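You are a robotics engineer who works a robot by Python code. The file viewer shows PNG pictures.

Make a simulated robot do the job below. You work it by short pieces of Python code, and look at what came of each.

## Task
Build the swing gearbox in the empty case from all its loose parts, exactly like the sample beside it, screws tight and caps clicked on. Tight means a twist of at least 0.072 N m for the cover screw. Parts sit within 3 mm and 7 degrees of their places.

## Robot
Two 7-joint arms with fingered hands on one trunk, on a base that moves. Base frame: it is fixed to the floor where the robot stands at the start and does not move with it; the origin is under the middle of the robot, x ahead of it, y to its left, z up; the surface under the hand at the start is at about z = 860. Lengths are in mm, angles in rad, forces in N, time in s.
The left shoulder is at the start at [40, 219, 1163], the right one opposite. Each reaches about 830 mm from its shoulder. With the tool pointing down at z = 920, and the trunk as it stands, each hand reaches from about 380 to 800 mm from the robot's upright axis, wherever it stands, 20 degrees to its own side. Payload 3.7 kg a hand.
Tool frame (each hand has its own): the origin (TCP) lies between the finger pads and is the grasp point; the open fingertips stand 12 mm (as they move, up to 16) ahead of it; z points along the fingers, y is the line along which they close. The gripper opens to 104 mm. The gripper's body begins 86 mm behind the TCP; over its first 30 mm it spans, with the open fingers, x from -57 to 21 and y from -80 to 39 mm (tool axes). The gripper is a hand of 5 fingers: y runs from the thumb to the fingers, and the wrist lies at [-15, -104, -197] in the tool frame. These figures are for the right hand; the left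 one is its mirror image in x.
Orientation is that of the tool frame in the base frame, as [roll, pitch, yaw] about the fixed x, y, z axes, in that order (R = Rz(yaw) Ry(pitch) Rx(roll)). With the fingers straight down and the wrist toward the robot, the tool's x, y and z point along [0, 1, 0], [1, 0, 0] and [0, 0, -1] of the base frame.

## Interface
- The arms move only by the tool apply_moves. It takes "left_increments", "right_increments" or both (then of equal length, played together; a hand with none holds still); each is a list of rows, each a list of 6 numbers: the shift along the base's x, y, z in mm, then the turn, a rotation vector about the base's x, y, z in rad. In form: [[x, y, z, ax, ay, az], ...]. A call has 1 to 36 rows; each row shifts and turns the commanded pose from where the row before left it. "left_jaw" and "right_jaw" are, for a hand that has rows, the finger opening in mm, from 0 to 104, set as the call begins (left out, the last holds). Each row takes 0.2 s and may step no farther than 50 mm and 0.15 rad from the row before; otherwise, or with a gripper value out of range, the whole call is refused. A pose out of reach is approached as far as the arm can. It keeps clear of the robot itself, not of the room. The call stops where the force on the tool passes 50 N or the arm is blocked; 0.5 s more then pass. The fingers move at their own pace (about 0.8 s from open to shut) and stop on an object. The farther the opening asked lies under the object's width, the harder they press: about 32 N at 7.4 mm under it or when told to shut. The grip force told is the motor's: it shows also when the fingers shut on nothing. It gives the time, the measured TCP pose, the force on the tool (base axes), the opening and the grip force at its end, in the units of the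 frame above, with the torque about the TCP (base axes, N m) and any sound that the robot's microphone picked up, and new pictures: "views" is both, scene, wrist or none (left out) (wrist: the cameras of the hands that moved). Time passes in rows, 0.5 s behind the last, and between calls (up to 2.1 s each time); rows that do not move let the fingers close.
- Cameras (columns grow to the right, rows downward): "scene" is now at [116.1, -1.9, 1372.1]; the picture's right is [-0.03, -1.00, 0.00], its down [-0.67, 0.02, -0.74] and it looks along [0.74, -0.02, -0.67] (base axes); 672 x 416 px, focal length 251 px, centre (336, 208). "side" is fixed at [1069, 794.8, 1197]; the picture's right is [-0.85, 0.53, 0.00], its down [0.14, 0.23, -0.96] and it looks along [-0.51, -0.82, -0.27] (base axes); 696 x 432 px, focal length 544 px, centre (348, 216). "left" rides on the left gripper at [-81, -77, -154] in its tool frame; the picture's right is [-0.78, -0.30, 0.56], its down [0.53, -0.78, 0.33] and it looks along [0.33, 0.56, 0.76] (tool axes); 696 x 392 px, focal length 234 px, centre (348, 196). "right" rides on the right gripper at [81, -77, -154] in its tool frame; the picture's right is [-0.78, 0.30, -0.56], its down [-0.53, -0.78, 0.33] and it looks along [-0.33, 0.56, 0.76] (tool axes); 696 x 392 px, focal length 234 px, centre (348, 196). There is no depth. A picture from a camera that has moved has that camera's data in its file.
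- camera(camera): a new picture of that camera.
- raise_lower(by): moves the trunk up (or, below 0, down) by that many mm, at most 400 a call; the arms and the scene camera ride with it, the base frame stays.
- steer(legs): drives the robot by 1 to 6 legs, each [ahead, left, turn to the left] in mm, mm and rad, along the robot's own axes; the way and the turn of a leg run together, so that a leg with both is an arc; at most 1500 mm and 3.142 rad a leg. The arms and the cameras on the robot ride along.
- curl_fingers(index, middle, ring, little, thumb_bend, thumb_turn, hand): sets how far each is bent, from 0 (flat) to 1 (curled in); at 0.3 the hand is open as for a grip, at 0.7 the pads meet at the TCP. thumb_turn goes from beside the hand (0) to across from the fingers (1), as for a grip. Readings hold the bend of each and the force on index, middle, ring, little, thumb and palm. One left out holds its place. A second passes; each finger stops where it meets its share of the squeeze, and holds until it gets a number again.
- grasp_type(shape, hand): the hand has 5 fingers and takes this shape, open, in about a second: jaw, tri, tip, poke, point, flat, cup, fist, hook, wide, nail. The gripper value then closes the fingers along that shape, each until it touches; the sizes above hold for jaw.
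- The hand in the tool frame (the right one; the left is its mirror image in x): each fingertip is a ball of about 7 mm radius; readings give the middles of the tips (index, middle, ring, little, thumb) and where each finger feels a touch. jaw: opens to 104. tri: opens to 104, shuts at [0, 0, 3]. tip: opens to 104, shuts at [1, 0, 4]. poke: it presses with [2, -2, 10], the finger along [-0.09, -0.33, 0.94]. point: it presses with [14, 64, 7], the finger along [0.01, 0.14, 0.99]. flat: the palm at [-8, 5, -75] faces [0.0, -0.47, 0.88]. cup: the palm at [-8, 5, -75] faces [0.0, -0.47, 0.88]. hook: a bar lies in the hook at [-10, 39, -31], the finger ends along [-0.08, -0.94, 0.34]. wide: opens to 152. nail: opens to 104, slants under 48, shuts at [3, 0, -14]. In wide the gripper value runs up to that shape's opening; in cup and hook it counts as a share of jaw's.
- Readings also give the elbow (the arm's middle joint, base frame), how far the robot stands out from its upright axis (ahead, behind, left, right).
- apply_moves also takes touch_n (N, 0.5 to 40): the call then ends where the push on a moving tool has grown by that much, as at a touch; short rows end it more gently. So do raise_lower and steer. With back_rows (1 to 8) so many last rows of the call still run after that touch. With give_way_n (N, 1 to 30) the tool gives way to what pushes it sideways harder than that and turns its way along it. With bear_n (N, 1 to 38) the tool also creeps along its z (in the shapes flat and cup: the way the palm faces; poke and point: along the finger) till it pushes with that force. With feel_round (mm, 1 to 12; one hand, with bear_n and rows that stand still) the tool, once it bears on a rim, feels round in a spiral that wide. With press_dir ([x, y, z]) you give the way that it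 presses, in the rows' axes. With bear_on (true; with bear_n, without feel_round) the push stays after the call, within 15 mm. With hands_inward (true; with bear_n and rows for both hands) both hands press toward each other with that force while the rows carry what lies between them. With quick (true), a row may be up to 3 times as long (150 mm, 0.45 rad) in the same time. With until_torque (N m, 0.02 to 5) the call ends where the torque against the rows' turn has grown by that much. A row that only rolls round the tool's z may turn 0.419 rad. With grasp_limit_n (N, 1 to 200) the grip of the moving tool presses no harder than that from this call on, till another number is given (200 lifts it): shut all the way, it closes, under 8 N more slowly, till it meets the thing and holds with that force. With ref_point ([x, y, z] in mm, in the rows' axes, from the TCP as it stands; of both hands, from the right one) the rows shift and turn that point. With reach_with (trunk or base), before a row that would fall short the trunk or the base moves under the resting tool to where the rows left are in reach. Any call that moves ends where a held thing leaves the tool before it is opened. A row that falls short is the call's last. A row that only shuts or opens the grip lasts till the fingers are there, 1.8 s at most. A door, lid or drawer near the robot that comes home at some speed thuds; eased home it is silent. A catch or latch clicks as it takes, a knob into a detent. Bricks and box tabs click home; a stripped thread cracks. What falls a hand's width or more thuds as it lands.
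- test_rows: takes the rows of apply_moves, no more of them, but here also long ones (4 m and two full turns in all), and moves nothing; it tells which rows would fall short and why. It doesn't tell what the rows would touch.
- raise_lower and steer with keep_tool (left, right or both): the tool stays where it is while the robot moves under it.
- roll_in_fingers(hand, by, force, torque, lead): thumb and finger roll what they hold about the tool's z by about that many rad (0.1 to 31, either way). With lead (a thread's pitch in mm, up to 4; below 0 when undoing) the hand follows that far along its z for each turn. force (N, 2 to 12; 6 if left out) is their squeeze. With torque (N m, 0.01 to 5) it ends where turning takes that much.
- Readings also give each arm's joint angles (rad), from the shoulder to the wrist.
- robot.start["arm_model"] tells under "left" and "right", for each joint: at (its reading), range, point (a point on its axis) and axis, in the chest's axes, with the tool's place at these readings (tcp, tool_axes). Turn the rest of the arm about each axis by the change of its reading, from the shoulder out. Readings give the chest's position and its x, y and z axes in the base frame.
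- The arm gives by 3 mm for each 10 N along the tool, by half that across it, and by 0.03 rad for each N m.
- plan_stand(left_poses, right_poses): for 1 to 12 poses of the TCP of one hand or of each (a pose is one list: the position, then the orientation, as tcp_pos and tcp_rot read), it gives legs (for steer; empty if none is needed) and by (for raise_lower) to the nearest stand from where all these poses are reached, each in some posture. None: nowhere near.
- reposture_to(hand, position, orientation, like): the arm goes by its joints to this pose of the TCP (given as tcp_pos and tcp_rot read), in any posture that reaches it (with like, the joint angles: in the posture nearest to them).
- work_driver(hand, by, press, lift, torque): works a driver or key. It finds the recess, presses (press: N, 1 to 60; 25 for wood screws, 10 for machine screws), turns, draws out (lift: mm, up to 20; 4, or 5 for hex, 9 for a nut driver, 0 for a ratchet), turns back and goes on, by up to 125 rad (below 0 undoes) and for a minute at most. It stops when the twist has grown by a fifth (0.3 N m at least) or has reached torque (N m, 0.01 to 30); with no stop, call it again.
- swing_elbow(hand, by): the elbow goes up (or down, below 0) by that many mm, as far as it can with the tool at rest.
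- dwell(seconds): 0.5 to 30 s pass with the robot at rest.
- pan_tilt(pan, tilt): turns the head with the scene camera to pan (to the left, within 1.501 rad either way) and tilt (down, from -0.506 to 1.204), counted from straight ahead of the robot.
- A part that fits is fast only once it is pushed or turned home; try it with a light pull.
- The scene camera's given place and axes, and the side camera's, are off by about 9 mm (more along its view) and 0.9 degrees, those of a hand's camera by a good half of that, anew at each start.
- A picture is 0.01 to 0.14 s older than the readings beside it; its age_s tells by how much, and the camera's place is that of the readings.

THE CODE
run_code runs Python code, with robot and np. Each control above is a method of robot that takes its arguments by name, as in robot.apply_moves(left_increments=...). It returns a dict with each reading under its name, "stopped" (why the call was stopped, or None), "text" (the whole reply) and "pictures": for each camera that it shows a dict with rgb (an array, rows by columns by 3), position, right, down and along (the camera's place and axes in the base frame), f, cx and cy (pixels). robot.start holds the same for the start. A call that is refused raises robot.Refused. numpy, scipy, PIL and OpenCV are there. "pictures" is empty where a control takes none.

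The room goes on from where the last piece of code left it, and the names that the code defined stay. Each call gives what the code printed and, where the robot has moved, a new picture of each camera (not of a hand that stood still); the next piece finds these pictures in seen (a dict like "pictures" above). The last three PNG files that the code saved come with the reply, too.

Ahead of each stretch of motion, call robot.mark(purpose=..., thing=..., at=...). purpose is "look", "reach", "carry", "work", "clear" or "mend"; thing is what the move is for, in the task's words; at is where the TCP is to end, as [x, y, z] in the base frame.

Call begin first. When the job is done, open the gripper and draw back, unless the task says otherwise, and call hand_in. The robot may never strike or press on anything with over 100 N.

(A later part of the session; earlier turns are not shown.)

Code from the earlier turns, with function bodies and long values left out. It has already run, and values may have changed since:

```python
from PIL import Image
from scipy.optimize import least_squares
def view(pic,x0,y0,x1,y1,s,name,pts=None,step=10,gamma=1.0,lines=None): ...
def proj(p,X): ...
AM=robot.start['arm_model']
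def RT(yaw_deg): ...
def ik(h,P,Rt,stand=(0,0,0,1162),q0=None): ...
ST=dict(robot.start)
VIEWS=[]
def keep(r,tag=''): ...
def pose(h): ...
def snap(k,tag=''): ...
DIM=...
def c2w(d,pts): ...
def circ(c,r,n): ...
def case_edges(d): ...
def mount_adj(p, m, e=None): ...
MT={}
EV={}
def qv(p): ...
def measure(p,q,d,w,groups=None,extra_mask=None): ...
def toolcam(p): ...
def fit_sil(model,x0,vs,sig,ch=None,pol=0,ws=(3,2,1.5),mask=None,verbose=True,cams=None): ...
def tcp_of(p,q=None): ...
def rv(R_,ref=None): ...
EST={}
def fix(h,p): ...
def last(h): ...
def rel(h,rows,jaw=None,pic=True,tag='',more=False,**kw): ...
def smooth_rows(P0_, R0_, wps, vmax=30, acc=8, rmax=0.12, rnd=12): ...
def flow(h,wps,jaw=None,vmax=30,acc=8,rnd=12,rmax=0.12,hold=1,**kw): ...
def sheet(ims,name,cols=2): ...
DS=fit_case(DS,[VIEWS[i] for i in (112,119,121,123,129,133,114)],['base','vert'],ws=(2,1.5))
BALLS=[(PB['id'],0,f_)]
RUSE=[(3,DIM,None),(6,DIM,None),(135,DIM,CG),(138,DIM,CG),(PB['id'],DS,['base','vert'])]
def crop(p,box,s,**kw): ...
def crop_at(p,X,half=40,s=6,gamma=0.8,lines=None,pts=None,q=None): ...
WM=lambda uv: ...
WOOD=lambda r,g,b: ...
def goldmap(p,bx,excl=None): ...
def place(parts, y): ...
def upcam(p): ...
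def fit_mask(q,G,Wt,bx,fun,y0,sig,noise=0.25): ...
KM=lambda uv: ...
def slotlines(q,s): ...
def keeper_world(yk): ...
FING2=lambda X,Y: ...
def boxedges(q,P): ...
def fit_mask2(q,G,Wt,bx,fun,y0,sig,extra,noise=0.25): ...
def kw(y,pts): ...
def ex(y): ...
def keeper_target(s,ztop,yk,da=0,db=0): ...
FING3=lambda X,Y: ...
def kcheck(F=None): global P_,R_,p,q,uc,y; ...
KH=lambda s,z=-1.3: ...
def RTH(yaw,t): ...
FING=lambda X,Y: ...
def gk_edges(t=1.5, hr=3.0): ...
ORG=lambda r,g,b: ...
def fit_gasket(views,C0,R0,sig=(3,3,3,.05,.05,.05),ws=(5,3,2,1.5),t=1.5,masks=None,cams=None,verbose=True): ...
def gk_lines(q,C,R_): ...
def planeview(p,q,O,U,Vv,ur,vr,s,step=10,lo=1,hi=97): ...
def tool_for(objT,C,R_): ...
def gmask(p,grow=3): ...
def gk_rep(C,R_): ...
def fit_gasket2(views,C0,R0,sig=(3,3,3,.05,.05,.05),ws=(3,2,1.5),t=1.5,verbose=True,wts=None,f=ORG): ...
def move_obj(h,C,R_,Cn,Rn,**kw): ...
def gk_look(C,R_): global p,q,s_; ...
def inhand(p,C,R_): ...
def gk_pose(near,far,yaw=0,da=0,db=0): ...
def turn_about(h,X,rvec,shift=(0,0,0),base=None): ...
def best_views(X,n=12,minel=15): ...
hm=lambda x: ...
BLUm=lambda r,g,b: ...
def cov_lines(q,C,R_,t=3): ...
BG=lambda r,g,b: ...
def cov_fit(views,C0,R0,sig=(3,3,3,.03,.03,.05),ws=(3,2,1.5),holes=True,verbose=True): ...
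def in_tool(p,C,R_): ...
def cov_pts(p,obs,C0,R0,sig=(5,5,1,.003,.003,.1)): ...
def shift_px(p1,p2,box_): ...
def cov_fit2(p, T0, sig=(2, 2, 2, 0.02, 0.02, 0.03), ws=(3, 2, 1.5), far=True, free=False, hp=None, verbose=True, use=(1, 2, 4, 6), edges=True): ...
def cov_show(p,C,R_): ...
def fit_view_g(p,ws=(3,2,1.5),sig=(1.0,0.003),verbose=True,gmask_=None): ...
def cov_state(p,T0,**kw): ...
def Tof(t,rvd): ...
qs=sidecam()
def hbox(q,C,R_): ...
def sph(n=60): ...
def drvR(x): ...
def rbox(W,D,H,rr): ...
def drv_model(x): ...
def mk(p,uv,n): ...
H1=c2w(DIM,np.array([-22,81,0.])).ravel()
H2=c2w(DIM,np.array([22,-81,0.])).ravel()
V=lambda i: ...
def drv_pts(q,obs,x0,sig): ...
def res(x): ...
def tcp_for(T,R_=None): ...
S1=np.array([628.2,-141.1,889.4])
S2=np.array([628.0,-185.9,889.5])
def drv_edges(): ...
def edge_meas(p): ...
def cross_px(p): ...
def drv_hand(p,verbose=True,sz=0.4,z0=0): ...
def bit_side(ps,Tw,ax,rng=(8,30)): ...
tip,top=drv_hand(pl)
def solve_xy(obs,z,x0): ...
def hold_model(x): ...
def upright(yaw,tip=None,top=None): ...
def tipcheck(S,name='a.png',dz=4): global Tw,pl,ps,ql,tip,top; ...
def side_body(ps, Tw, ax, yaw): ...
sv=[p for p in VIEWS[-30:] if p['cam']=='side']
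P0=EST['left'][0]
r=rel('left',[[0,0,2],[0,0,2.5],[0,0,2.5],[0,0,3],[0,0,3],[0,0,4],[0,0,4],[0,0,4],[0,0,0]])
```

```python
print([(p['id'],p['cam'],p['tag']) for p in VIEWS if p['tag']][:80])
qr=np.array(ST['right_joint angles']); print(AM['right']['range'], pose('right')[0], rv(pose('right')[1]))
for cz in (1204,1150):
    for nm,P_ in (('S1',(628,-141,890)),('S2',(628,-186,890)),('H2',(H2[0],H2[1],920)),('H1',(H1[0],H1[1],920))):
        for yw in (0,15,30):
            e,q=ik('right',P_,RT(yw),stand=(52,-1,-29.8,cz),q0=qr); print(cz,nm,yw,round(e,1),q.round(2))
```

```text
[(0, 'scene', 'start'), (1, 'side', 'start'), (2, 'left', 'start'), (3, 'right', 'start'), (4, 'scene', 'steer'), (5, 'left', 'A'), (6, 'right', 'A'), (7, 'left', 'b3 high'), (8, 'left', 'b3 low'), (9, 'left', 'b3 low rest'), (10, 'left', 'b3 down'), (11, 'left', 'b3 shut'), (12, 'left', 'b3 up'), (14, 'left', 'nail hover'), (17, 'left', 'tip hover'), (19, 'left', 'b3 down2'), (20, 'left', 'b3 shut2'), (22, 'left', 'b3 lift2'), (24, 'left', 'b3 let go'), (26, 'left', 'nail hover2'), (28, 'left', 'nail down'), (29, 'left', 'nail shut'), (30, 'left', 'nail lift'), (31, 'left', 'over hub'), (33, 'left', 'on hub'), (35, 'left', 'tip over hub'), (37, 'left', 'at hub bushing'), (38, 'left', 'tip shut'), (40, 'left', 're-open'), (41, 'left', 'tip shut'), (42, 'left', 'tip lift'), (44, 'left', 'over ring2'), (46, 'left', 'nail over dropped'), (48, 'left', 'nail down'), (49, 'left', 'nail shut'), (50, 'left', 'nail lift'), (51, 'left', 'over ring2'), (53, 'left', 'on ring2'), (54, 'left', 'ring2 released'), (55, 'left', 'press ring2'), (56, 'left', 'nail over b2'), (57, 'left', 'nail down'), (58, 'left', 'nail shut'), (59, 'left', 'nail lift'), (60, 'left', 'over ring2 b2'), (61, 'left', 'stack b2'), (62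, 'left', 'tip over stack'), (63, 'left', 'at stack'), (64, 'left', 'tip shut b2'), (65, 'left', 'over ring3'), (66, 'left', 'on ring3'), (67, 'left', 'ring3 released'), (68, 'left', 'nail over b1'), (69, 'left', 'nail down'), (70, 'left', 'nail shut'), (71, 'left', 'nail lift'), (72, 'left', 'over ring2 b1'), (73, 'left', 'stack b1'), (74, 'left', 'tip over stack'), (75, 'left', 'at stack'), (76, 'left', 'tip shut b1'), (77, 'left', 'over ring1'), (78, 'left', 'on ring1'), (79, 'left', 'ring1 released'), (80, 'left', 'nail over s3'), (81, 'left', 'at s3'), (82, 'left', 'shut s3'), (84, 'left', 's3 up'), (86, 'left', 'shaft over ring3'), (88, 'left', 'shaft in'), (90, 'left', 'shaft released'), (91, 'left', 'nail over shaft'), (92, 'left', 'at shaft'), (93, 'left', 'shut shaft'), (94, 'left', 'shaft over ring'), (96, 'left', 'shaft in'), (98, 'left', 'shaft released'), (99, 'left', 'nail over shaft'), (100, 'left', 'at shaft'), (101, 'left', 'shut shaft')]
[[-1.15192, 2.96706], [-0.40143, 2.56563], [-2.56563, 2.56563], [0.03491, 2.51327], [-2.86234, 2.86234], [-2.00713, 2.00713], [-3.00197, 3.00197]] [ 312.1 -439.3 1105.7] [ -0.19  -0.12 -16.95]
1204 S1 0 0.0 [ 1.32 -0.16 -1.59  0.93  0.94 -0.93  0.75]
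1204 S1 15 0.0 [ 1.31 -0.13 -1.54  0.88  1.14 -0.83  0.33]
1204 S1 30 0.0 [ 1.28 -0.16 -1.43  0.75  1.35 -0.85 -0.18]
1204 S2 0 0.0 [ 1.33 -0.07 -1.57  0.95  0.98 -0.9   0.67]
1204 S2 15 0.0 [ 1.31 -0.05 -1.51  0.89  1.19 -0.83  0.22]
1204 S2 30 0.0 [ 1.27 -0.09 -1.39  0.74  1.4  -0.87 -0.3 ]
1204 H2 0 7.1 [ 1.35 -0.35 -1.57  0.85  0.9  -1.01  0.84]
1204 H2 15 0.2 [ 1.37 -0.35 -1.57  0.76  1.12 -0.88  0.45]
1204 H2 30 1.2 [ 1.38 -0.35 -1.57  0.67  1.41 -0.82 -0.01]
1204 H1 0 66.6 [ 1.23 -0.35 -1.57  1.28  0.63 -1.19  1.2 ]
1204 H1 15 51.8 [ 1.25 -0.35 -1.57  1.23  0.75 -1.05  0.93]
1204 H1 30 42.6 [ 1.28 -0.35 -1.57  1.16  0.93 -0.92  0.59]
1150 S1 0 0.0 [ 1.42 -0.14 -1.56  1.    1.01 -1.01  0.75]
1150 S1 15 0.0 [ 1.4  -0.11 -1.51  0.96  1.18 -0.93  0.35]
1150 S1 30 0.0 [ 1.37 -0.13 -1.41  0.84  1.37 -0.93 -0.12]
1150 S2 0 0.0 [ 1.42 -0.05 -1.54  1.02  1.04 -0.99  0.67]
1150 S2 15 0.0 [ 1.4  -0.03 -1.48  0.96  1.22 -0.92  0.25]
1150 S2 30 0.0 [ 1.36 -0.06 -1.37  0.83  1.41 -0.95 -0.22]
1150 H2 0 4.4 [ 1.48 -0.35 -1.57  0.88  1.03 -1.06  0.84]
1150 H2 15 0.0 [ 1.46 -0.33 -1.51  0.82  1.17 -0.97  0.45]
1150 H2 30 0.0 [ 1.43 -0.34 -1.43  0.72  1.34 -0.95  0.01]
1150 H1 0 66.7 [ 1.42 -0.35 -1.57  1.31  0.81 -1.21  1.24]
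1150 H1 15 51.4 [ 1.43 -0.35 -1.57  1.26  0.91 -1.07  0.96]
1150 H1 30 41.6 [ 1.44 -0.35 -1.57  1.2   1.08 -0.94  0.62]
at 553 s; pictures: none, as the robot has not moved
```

```python
qL=np.array([1.5,0.9,-1.2,1.7,1.1,-1.4,0.8])
for hd in (-14,-10,-6,-2):
    print('heading',hd)
    for nm,P_,yw in (('S2',(628,-186,890),15),('S1',(628,-141,890),15),('H2',(H2[0],H2[1],920),15),('H1',(H1[0],H1[1],920),15),('H1',(H1[0],H1[1],920),30)):
        e,q=ik('right',P_,RT(yw),stand=(52,-1,hd,1204),q0=[1.3,0.2,-1.4,1.2,1.1,-1.0,0.5]); print('  R',nm,yw,round(e,1),q.round(2))
    for nm,P_,yw in (('H2',(H2[0],H2[1],1100),-35),('H1',(H1[0],H1[1],1100),-35),('blk',(706,526,1040),-13.5),('blk up',(706,526,1118),-13.5)):
        e,q=ik('left',P_,RT(yw),stand=(52,-1,hd,1204),q0=qL); print('  L',nm,yw,round(e,1),q.round(2))
```

```text
heading -14
  R S2 15 0.0 [ 1.25  0.39 -1.43  1.3   0.98 -0.92  0.51]
  R S1 15 0.0 [ 1.25  0.3  -1.45  1.29  0.92 -0.95  0.6 ]
  R H2 15 0.0 [ 1.31  0.08 -1.46  1.2   0.89 -1.04  0.72]
  R H1 15 0.0 [ 1.29 -0.24 -1.52  1.18  0.74 -1.2   1.02]
  R H1 30 0.0 [ 1.3  -0.19 -1.51  1.19  0.88 -1.05  0.71]
  L H2 -35 0.0 [ 1.57  0.56 -1.27  1.56  1.19 -1.34  0.62]
  L H1 -35 0.0 [ 1.48  1.08 -1.14  2.    1.34 -1.36  0.55]
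  L blk -13.5 0.0 [ 1.37  1.17 -0.94  0.63  1.52 -1.23 -0.63]
  L blk up -13.5 0.0 [ 1.66  1.09 -0.98  0.49  1.38 -1.39 -0.65]
heading -10
  R S2 15 0.0 [ 1.23  0.49 -1.42  1.39  0.95 -0.94  0.56]
  R S1 15 0.0 [ 1.23  0.4  -1.43  1.38  0.89 -0.98  0.66]
  R H2 15 0.0 [ 1.3   0.18 -1.45  1.29  0.86 -1.07  0.77]
  R H1 15 0.0 [ 1.29 -0.16 -1.51  1.26  0.72 -1.24  1.06]
  R H1 30 0.0 [ 1.29 -0.1  -1.5   1.27  0.85 -1.08  0.77]
  L H2 -35 0.0 [ 1.58  0.45 -1.28  1.48  1.2  -1.32  0.58]
  L H1 -35 0.0 [ 1.48  0.97 -1.15  1.95  1.33 -1.36  0.53]
  L blk -13.5 0.0 [ 1.44  1.02 -0.93  0.51  1.47 -1.24 -0.67]
  L blk up -13.5 0.0 [ 1.72  0.91 -0.99  0.28  1.35 -1.36 -0.74]
heading -6
  R S2 15 0.0 [ 1.21  0.6  -1.41  1.47  0.93 -0.95  0.62]
  R S1 15 0.0 [ 1.22  0.5  -1.42  1.46  0.87 -0.99  0.71]
  R H2 15 0.0 [ 1.29  0.28 -1.43  1.38  0.84 -1.1   0.82]
  R H1 15 0.0 [ 1.28 -0.07 -1.5   1.34  0.7  -1.28  1.11]
  R H1 30 0.0 [ 1.29 -0.01 -1.49  1.35  0.82 -1.12  0.82]
  L H2 -35 0.0 [ 1.6   0.35 -1.31  1.4   1.22 -1.29  0.54]
  L H1 -35 0.0 [ 1.49  0.86 -1.16  1.88  1.32 -1.35  0.5 ]
  L blk -13.5 0.0 [ 1.53  0.84 -0.93  0.28  1.42 -1.23 -0.78]
  L blk up -13.5 6.1 [ 1.72  0.78 -0.83  0.2   1.2  -1.35 -0.77]
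heading -2
  R S2 15 0.0 [ 1.19  0.71 -1.39  1.55  0.91 -0.96  0.66]
  R S1 15 0.0 [ 1.2   0.61 -1.4   1.54  0.84 -1.01  0.75]
  R H2 15 0.0 [ 1.27  0.38 -1.42  1.46  0.82 -1.13  0.87]
  R H1 15 0.0 [ 1.28  0.02 -1.49  1.41  0.69 -1.31  1.15]
  R H1 30 0.0 [ 1.28  0.08 -1.47  1.42  0.8  -1.15  0.87]
  L H2 -35 0.0 [ 1.57  0.24 -1.26  1.31  1.2  -1.3   0.48]
  L H1 -35 0.0 [ 1.5   0.76 -1.17  1.82  1.32 -1.35  0.46]
  L blk -13.5 7.1 [ 1.54  0.7  -0.75  0.2   1.23 -1.22 -0.81]
  L blk up -13.5 14.2 [ 1.69  0.68 -0.67  0.2   1.05 -1.33 -0.76]
at 553 s; pictures: none, as the robot has not moved
```

```python
print([(p['id'],p['cam'],p['tag']) for p in VIEWS if p['cam']=='right'])
print([(i,g) for i,d,g in RUSE], [(b[0],b[1]) for b in BALLS], MT['right'], MT['left'])
sheet([crop(VIEWS[i],(290,170,430,310),5,gamma=0.7) for i in (81,82,84,86)],'a.png',2)
pr=snap('right'); Image.fromarray(pr['rgb']).resize((1392,784),Image.LANCZOS).save('b.png')
```

```text
[(3, 'right', 'start'), (6, 'right', 'A'), (135, 'right', ''), (138, 'right', ''), (141, 'right', 'over blue'), (143, 'right', 'at blue'), (145, 'right', 'blue shut'), (146, 'right', 'blue lift'), (148, 'right', 'blue over shaft'), (150, 'right', 'blue on shaft'), (152, 'right', 'blue released'), (156, 'right', ''), (278, 'right', 'high')]
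[(3, None), (6, None), (135, ['top', 'base', 'vert', 'hole', 'in']), (138, ['top', 'base', 'vert', 'hole', 'in']), (141, ['base', 'vert']), (148, ['top', 'base', 'vert', 'hole', 'in']), (152, ['top', 'base', 'vert', 'hole', 'in'])] [(141, 0), (138, 0)] [-0.11 -5.73 -0.56  0.01  0.    0.   -0.   -0.  ] [-2.33  1.13 12.28 -0.    0.   -0.    0.   -0.  ]
at 553 s; pictures: a.png, b.png
```

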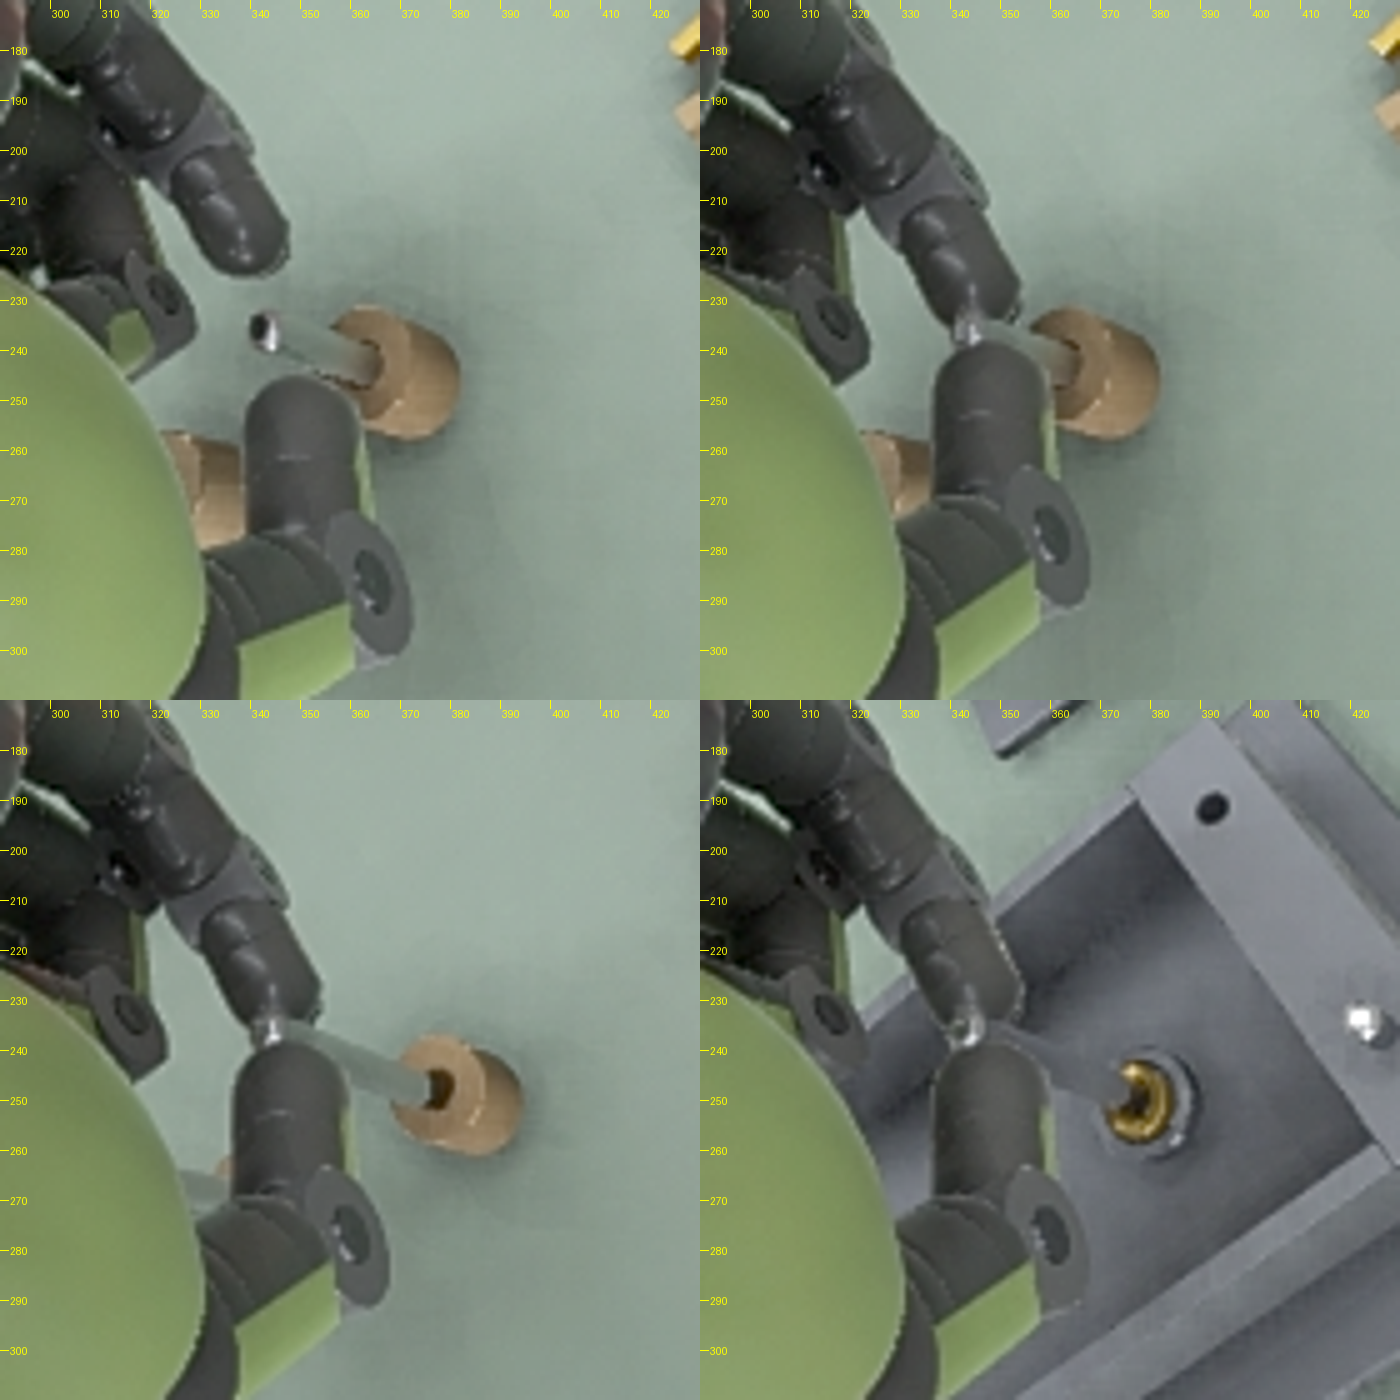

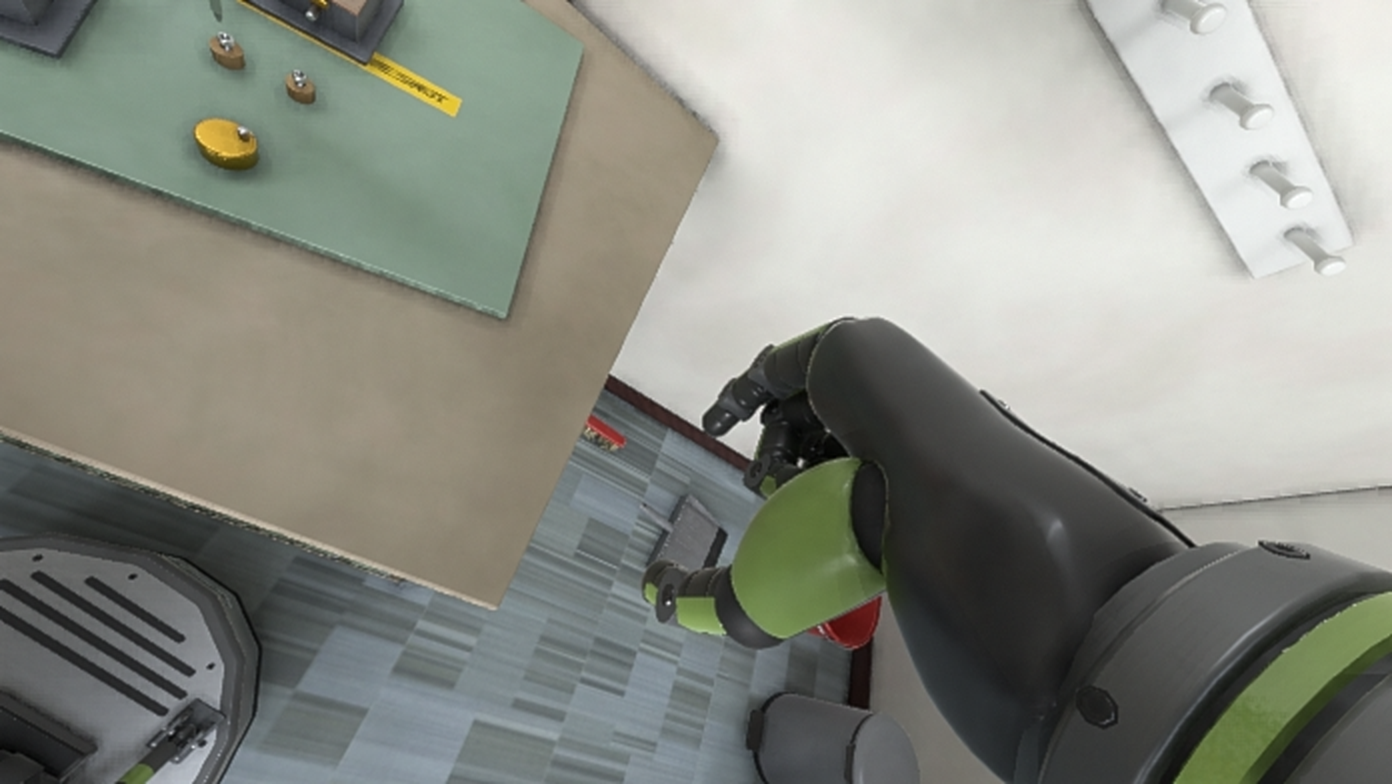

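```python
TIP=tip.copy(); TOP=top.copy()
P0,R0=EST['left']
wps=[(P0+[0,0,45],None),(tcp_for([660,-20,975],R0),None),(tcp_for([690,130,975],R0),None)]
robot.mark(purpose='clear',thing='electric screwdriver',at=[float(v) for v in wps[-1][0]])
r=flow('left',wps,vmax=38,acc=9,rnd=20,hold=0,pic=False)
robot.mark(purpose='reach',thing='cover screw',at=[628.0,-186.0,912.0])
r=keep(robot.steer(legs=[[0,0,np.radians(16.8)]])); print(r['stopped'],ST['robot x, y, heading']); EST['left']=pose('left'); EST['right']=pose('right')
print(EST['left'][0],rv(EST['left'][1]),EST['right'][0],rv(EST['right'][1]))
P0,R0=EST['right']; RR=RT(15)
wps=[(np.array([610,-200,985.]),RT(13)),(np.array([628,-186,945.]),RR),(np.array([628,-186,915.]),RR)]
rows=smooth_rows(P0,R0,wps,38,9,0.12,16)
t=robot.test_rows(right_increments=[list(map(float,x)) for x in rows]); print(len(rows),t['text'][:80])
if 'every row' in t['text']:
    r=flow('right',wps,jaw=18,vmax=38,acc=9,rnd=16,hold=2,more=True,tag='over screw 2')
    pr=last('right'); ps=snap('side')
    Image.fromarray(pr['rgb']).resize((1392,784),Image.LANCZOS).save('a.png')
```

```text
rows 12
left t 556.6 stop None tcp [ 693.1  130.9 1148.4] rot [ -1.46   0.78 -37.8 ] F [-0.2, 0.5, -4.0] M [0.0, -0.03, -0.02] gap 27.3 grip 32.2 ff [14.2, 17.8, 0.1, 0.0, 31.9, 0.1] tips [-8.3, 21.3, 4.2] [2.2, -27.8, 2.8]
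  extra {'left_touch': [[-8.0, 17.4, 3.9], [7.5, 17.4, 3.7], None, None, [1.4, -24.1, 2.8]]}
   est [ 692.97  130.94 1149.4 ] [ -1.38   0.78 -37.8 ] cmd [ 692.84  130.97 1150.4 ]
None [50.6, -0.7, -0.234]
[ 628.8  306.9 1147.6] [ -1.46   0.66 -21.36] [ 425.7 -346.7 1105.8] [-0.12 -0.26 -0.22]
13 every row is in reach
right fingertips at the last pose, as now bent (base frame
rows 15
right t 562.0 stop None tcp [ 627.9 -188.7  914.4] rot [-0.    0.03 14.68] F [1.0, -0.1, 0.1] M [0.02, -0.02, -0.05] gap 18.8 grip 0.0 ff [0.1, 0.0, 0.0, 0.0, 0.1, 0.0] tips [1.0, 15.8, 3.9] [-0.6, -17.3, 4.1]
  tips [[1.0, 15.8, 3.9], [-8.7, -4.2, -47.3], [-24.5, -6.4, -54.2], [-37.6, -8.7, -62.6], [-0.6, -17.3, 4.1]] q [1.328, 0.445, -1.504, 1.377, 1.03, -0.918, 0.571]
  extra {'left_mean force': [-0.05, -0.06, -3.35], 'left_touch': [[-8.3, 16.8, 3.7], [6.4, 18.2, 3.4], None, None, [-1.1, -24.1, 3.3]], 'right_mean force': [0.03, -0.16, 0.14]}
   est [ 628.37 -187.81  914.73] [-0.03  0.03 14.82] cmd [ 628. -186.  915.]
at 562 s; pictures: scene, right, left, side, a.png
```

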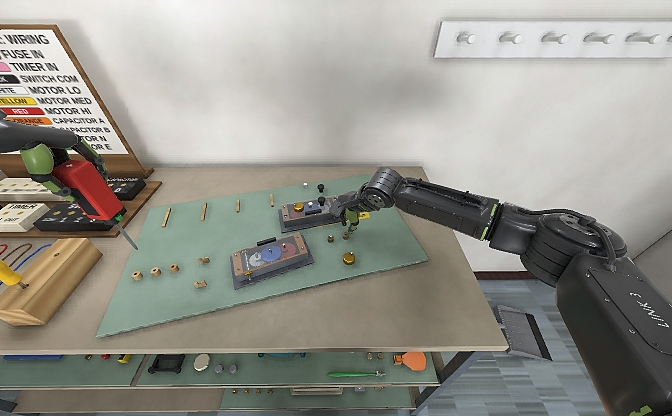

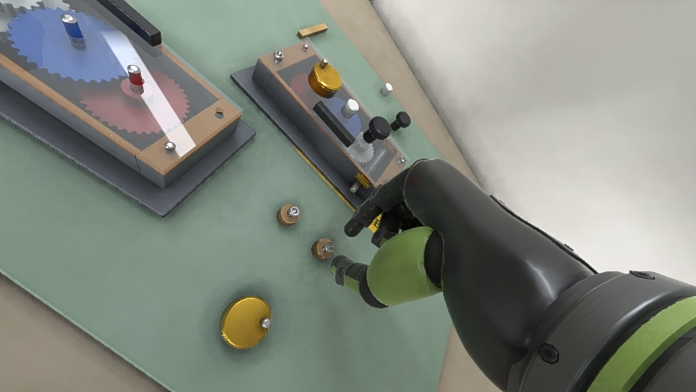

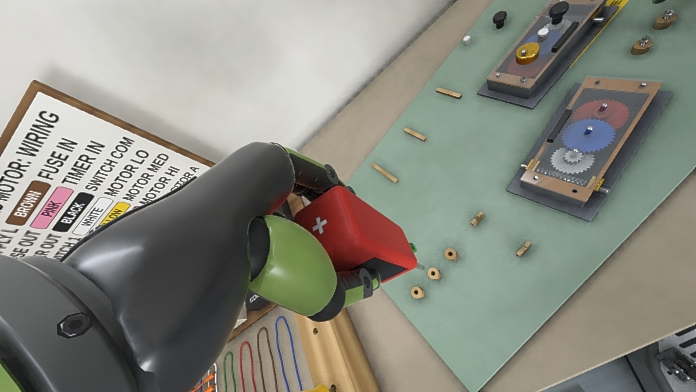

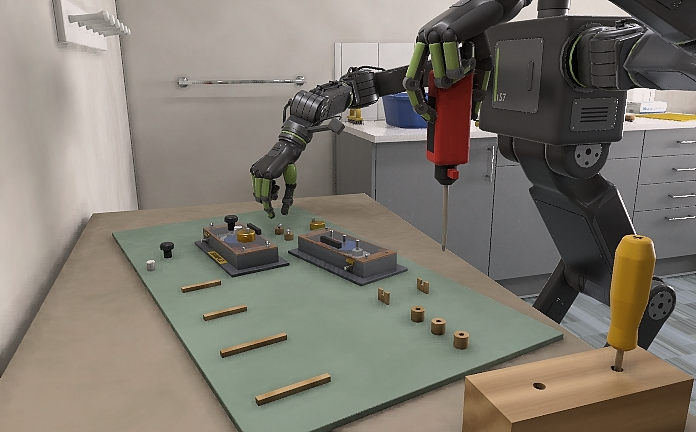

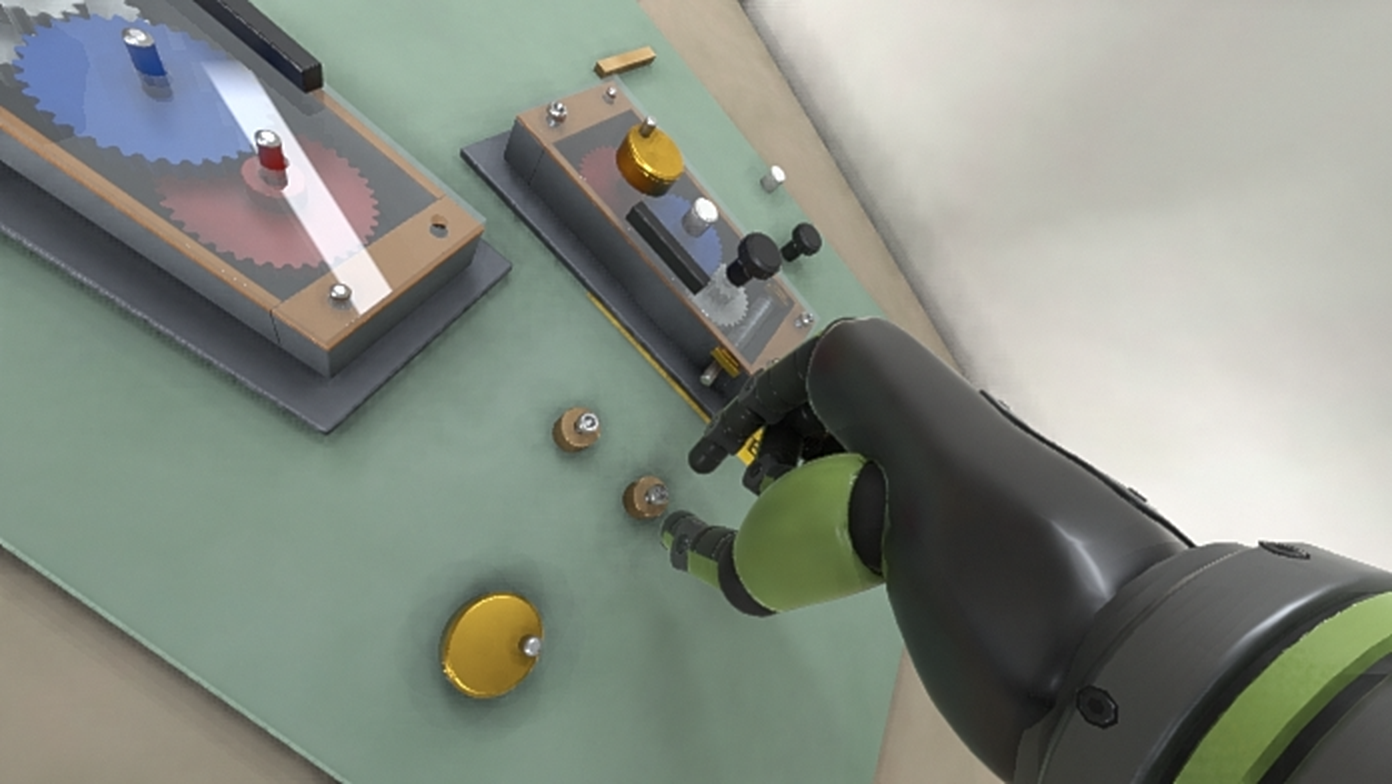

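```python
def fit_both(p,sig=(1.5,0.003),ws=(4,2.5,1.5),ds=None,verbose=True):
    ds=ds or (DIM,DS); e=EV.get(p['id'],np.zeros(6)).copy(); PT=[c2w(d,case_edges(d)[0]) for d in ds]
    for w in ws:
        q=mount_adj(p,MT[p['cam']],e); M=[measure(p,q,d,w,['base','vert'],None) for d in ds]
        def rr(e):
            q=mount_adj(p,MT[p['cam']],e); return np.concatenate([((proj(q,pts[I])-uv)*nr).sum(1) for pts,(I,uv,nr) in zip(PT,M)])
        def res(e):
            r=rr(e)/0.4; r=np.sign(r)*np.sqrt(2*np.log1p(r**2/2/(w/1.5)**2))*(w/1.5); return np.r_[r,e[:3]/sig[0],e[3:]/sig[1]]
        e=least_squares(res,e,x_scale=[1,1,1,.003,.003,.003]).x
    EV[p['id']]=e
    if verbose: print('view',p['id'],'n',[len(m[0]) for m in M],'med',np.median(abs(rr(e))).round(2),'e',e[:3],e[3:]*1000)
    return qv(p)
q=fit_both(pr); print('tcp by cam',tcp_of(pr)[0],rv(tcp_of(pr)[1]),'reading',pose('right')[0])
for S in (S1,S2): fit_sil(hold_model,[S[0],S[1],9.0],[pr],[2,2,.1],ch=WOOD,pol=-1)
T=np.array(ST['right_fingertips']); pr['tips']=T; tcr=toolcam(pr)
def ballcirc(q,X,r=7):
    d=X-q['position']; d/=np.linalg.norm(d); a=np.cross(d,[0,0,1.]); a/=np.linalg.norm(a); b=np.cross(d,a); t=np.linspace(0,2*np.pi,33)[:,None]
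    return proj(q,X+r*(np.cos(t)*a+np.sin(t)*b))
L=[ballcirc(tcr,T[0]),ballcirc(tcr,T[4])]+[proj(q,np.vstack([circ([S[0],S[1],z],r_,24)[0]]*2)[:25]) for S in (S1,S2) for z,r_ in ((889.4,3.7),(881.4,9))]
view(pr,270,195,380,290,11,'a.png',lines=L,gamma=0.7)
Pt,Rt=tcp_of(pr)
view(ps,255,185,305,245,16,'b.png',lines=[ballcirc(qs,Pt+Rt@T[0]),ballcirc(qs,Pt+Rt@T[4])],gamma=0.8)
pts=np.vstack([c2w(d,case_edges(d)[0][np.isin(case_edges(d)[2],['base','vert'])]) for d in (DIM,DS)])
view(pr,0,30,420,230,3.5,'c.png',pts=proj(q,pts))
```

```text
view 317 n [44, 31] med 0.17 e [-1.9   0.2   0.37] [-1.85 -0.52 -0.59]
tcp by cam [ 627.48 -189.47  915.24] [-0.2   0.05 14.7 ] reading [ 627.9 -188.7  914.4]
[ 628.68 -141.35    9.  ] n 52 med px 0.2
[ 628.46 -186.45    9.02] n 50 med px 0.11
at 562 s; pictures: a.png, b.png, c.png
```

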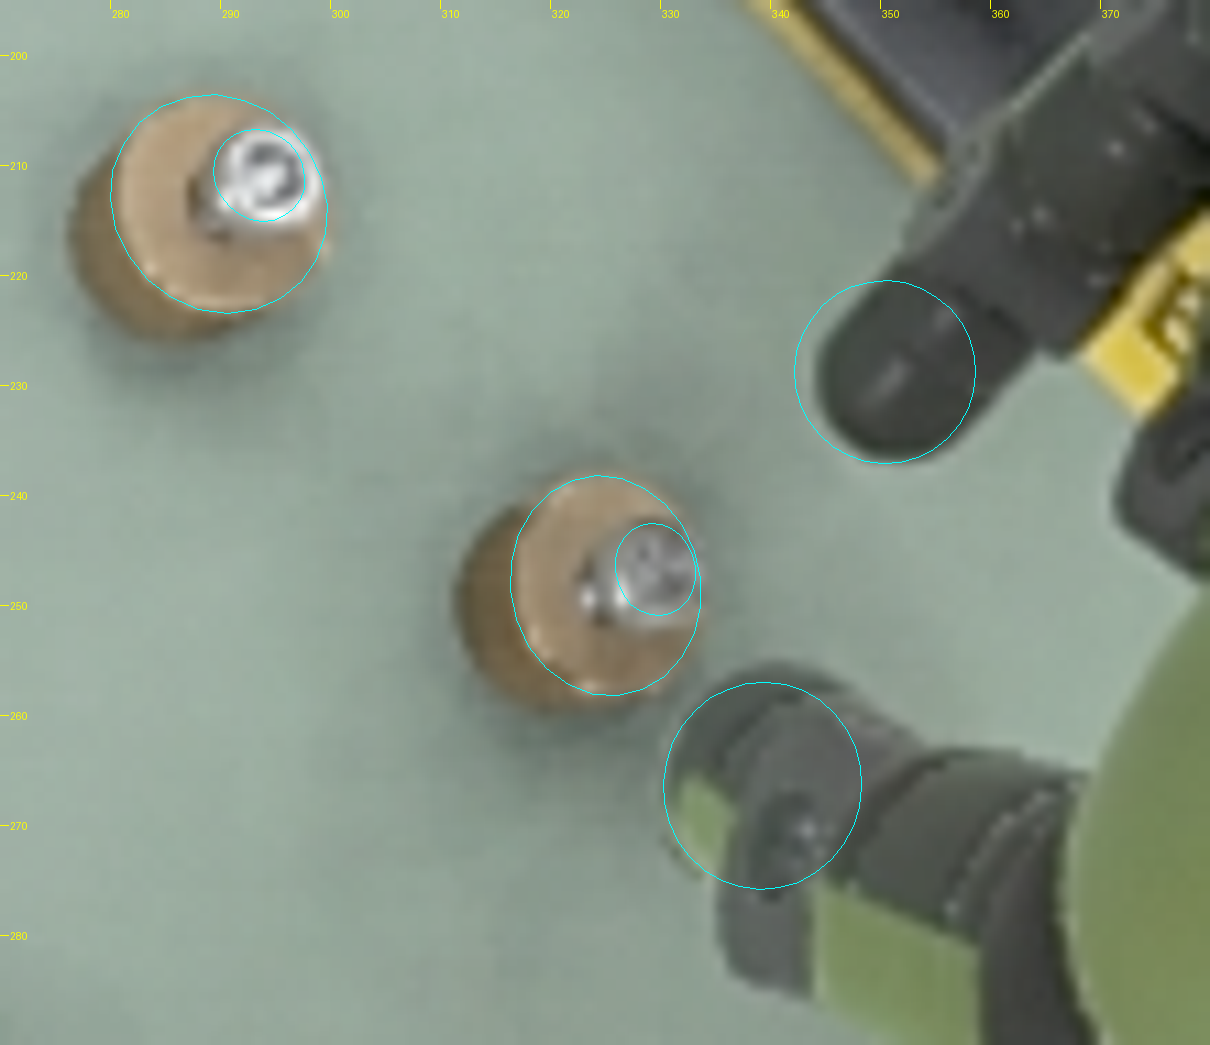

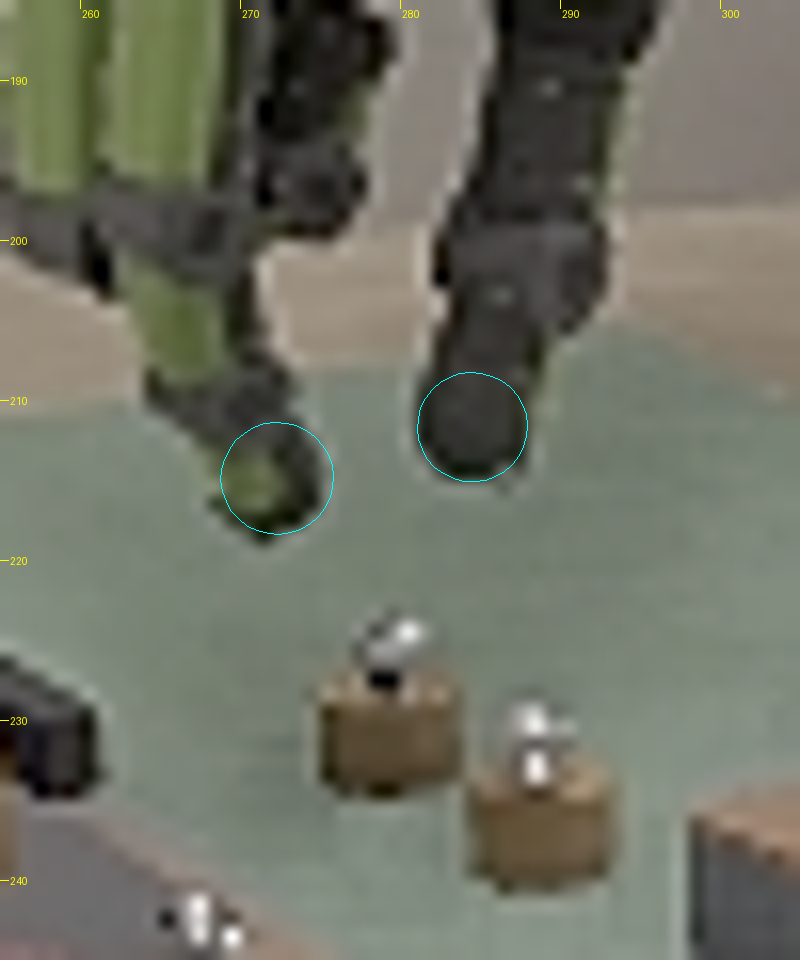

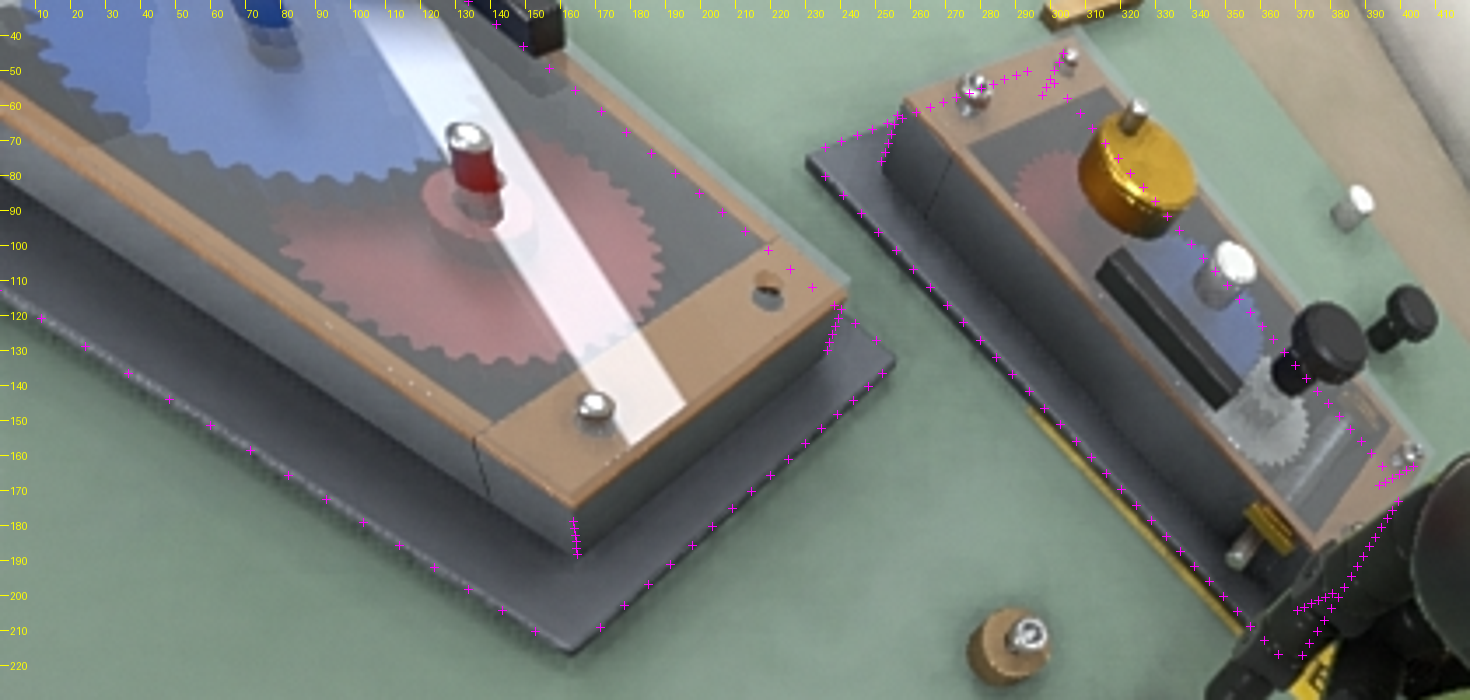

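```python
fix('right',pr); PC=np.array([-0.2,-0.6,3.9])
def rlook(X,name='a.png',extra=None,sig=(1.5,0.003),ds=None):
    global pr,ps,Pt,Rt,qr_
    pr=last('right'); ps=snap('side'); qr_=fit_both(pr,sig=sig,ds=ds); fix('right',pr); Pt,Rt=EST['right']; T=np.array(ST['right_fingertips']); pr['tips']=T
    B=[Pt+Rt@T[0],Pt+Rt@T[4]]; print('balls rel',(B[0]-X).round(1),(B[1]-X).round(1),'mid',((B[0]+B[1])/2-X).round(2), 'pc',(Pt+Rt@PC-X).round(2))
    Lr=[ballcirc(qr_,b,6.5) for b in B]+[proj(qr_,l) for l in (extra or [])]; Ls=[ballcirc(qs,b,6.5) for b in B]+[proj(qs,l) for l in (extra or [])]
    sheet([crop_at(pr,X,28,12,gamma=0.65),crop_at(pr,X,28,12,lines=Lr,gamma=0.65),crop_at(ps,X,16,21,q=qs),crop_at(ps,X,16,21,q=qs,lines=Ls)],name,2)
ring=lambda X,r_: np.vstack([circ(list(X),r_,24)[0]]*2)[:25]
G2=np.array([628.3,-186.2,887.4]); P0,R0=EST['right']; Pg=G2-R0@PC; print(Pg-P0)
robot.mark(purpose='reach',thing='cover screw',at=[float(v) for v in Pg])
r=flow('right',[(np.r_[Pg[:2],P0[2]-9],None),(Pg+[0,0,0.6],None)],vmax=9,acc=3,rnd=3,hold=2)
rlook(G2,extra=[ring(G2+[0,0,2],3.7)])
```

```text
fix right [ 627.48 -189.47  915.24] [-0.2   0.05 14.7 ]
[  1.35   3.63 -23.95]
rows 7
right t 563.8 stop None tcp [ 629.8 -181.7  891.6] rot [-0.11 -0.05 14.74] F [-0.3, -0.3, -0.3] M [-0.03, -0.03, -0.01] gap 18.8 grip 0.1 ff [0.1, 0.0, 0.1, 0.1, 0.0, 0.0] tips [1.0, 15.8, 3.9] [-0.6, -17.3, 4.1]
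  extra {'left_mean force': [0.07, -0.13, -3.19], 'left_touch': [[-9.4, 18.4, 4.1], [6.5, 18.0, 3.8], None, None, [-1.9, -24.5, 2.2]], 'right_mean force': [0.12, -0.09, -0.09]}
   est [ 629.05 -184.36  891.85] [-0.12  0.01 14.72] cmd [ 628.83 -185.84  891.9 ]
view 319 n [43, 30] med 0.19 e [-0.57  0.36 -0.77] [-1.81 -1.18 -0.52]
fix right [ 628.16 -185.    891.49] [-0.14 -0.05 14.71]
balls rel [14.9  6.2  0.2] [-16.7  -3.8  -0. ] mid [-0.91  1.2   0.09] pc [-0.66  0.85  0.19]
at 564 s; pictures: scene, right, side, a.png
```

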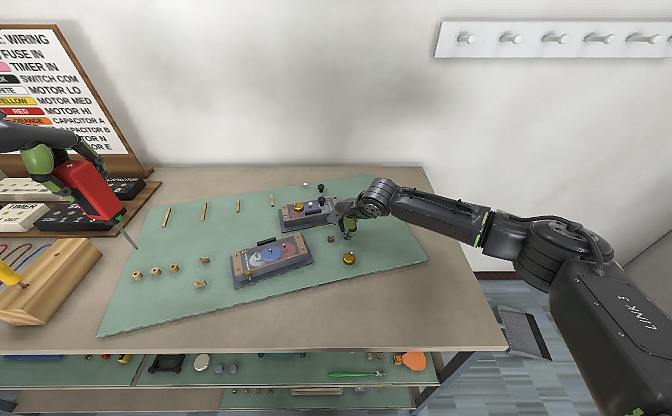

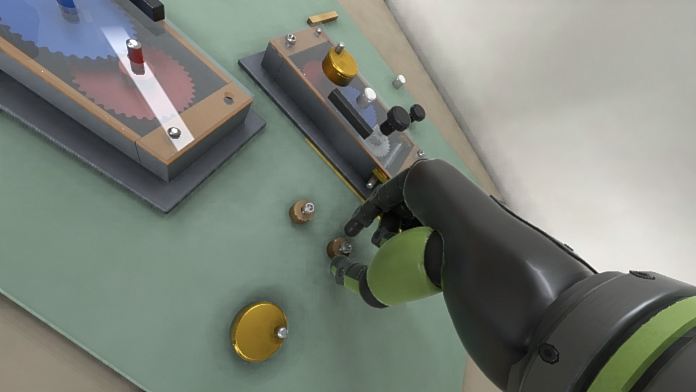

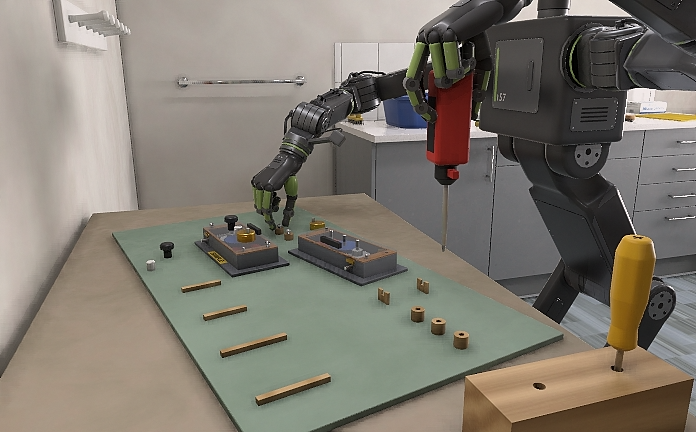

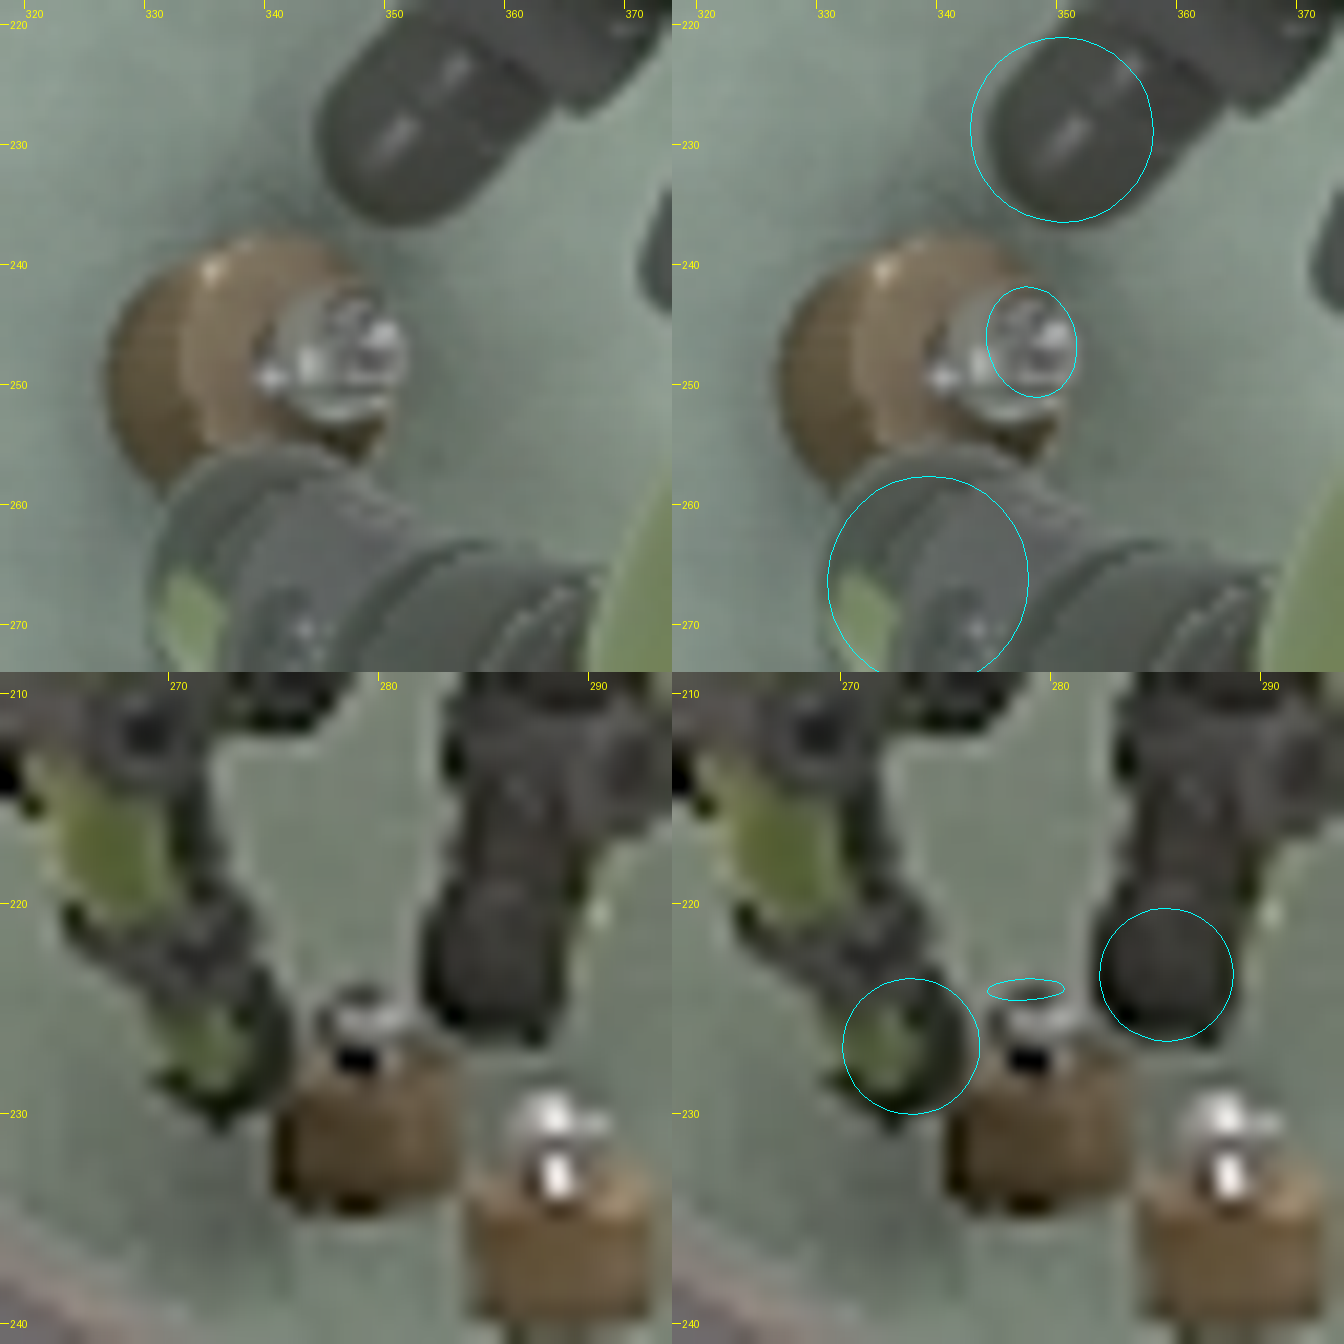

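```python
r=rel('right',[[0.7,-1.2,-0.3],[0,0,0]])
rlook(G2,name='a.png')
```

```text
right t 564.3 stop None tcp [ 629.7 -185.1  890.8] rot [ 0.06 -0.03 14.74] F [-0.1, 0.7, -0.2] M [-0.01, -0.03, 0.01] gap 18.8 grip 0.1 ff [0.1, 0.0, 0.0, 0.0, 0.0, 0.1] tips [1.0, 15.8, 3.9] [-0.6, -17.3, 4.1]
  extra {'left_touch': [[-9.7, 17.9, 3.7], [7.4, 16.8, 4.1], None, None, [-2.1, -24.3, 3.0]]}
   est [ 629.25 -185.39  891.13] [-0.05 -0.05 14.73] cmd [ 628.86 -186.2   891.19]
view 321 n [42, 30] med 0.17 e [-0.18 -1.26 -0.36] [-2.31 -0.73 -1.25]
fix right [ 629.18 -186.35  891.23] [-0.19 -0.11 14.68]
balls rel [15.9  4.8 -0.1] [-15.7  -5.1  -0.3] mid [ 0.11 -0.16 -0.17] pc [ 0.36 -0.51 -0.07]
at 564 s; pictures: scene, side, a.png
```

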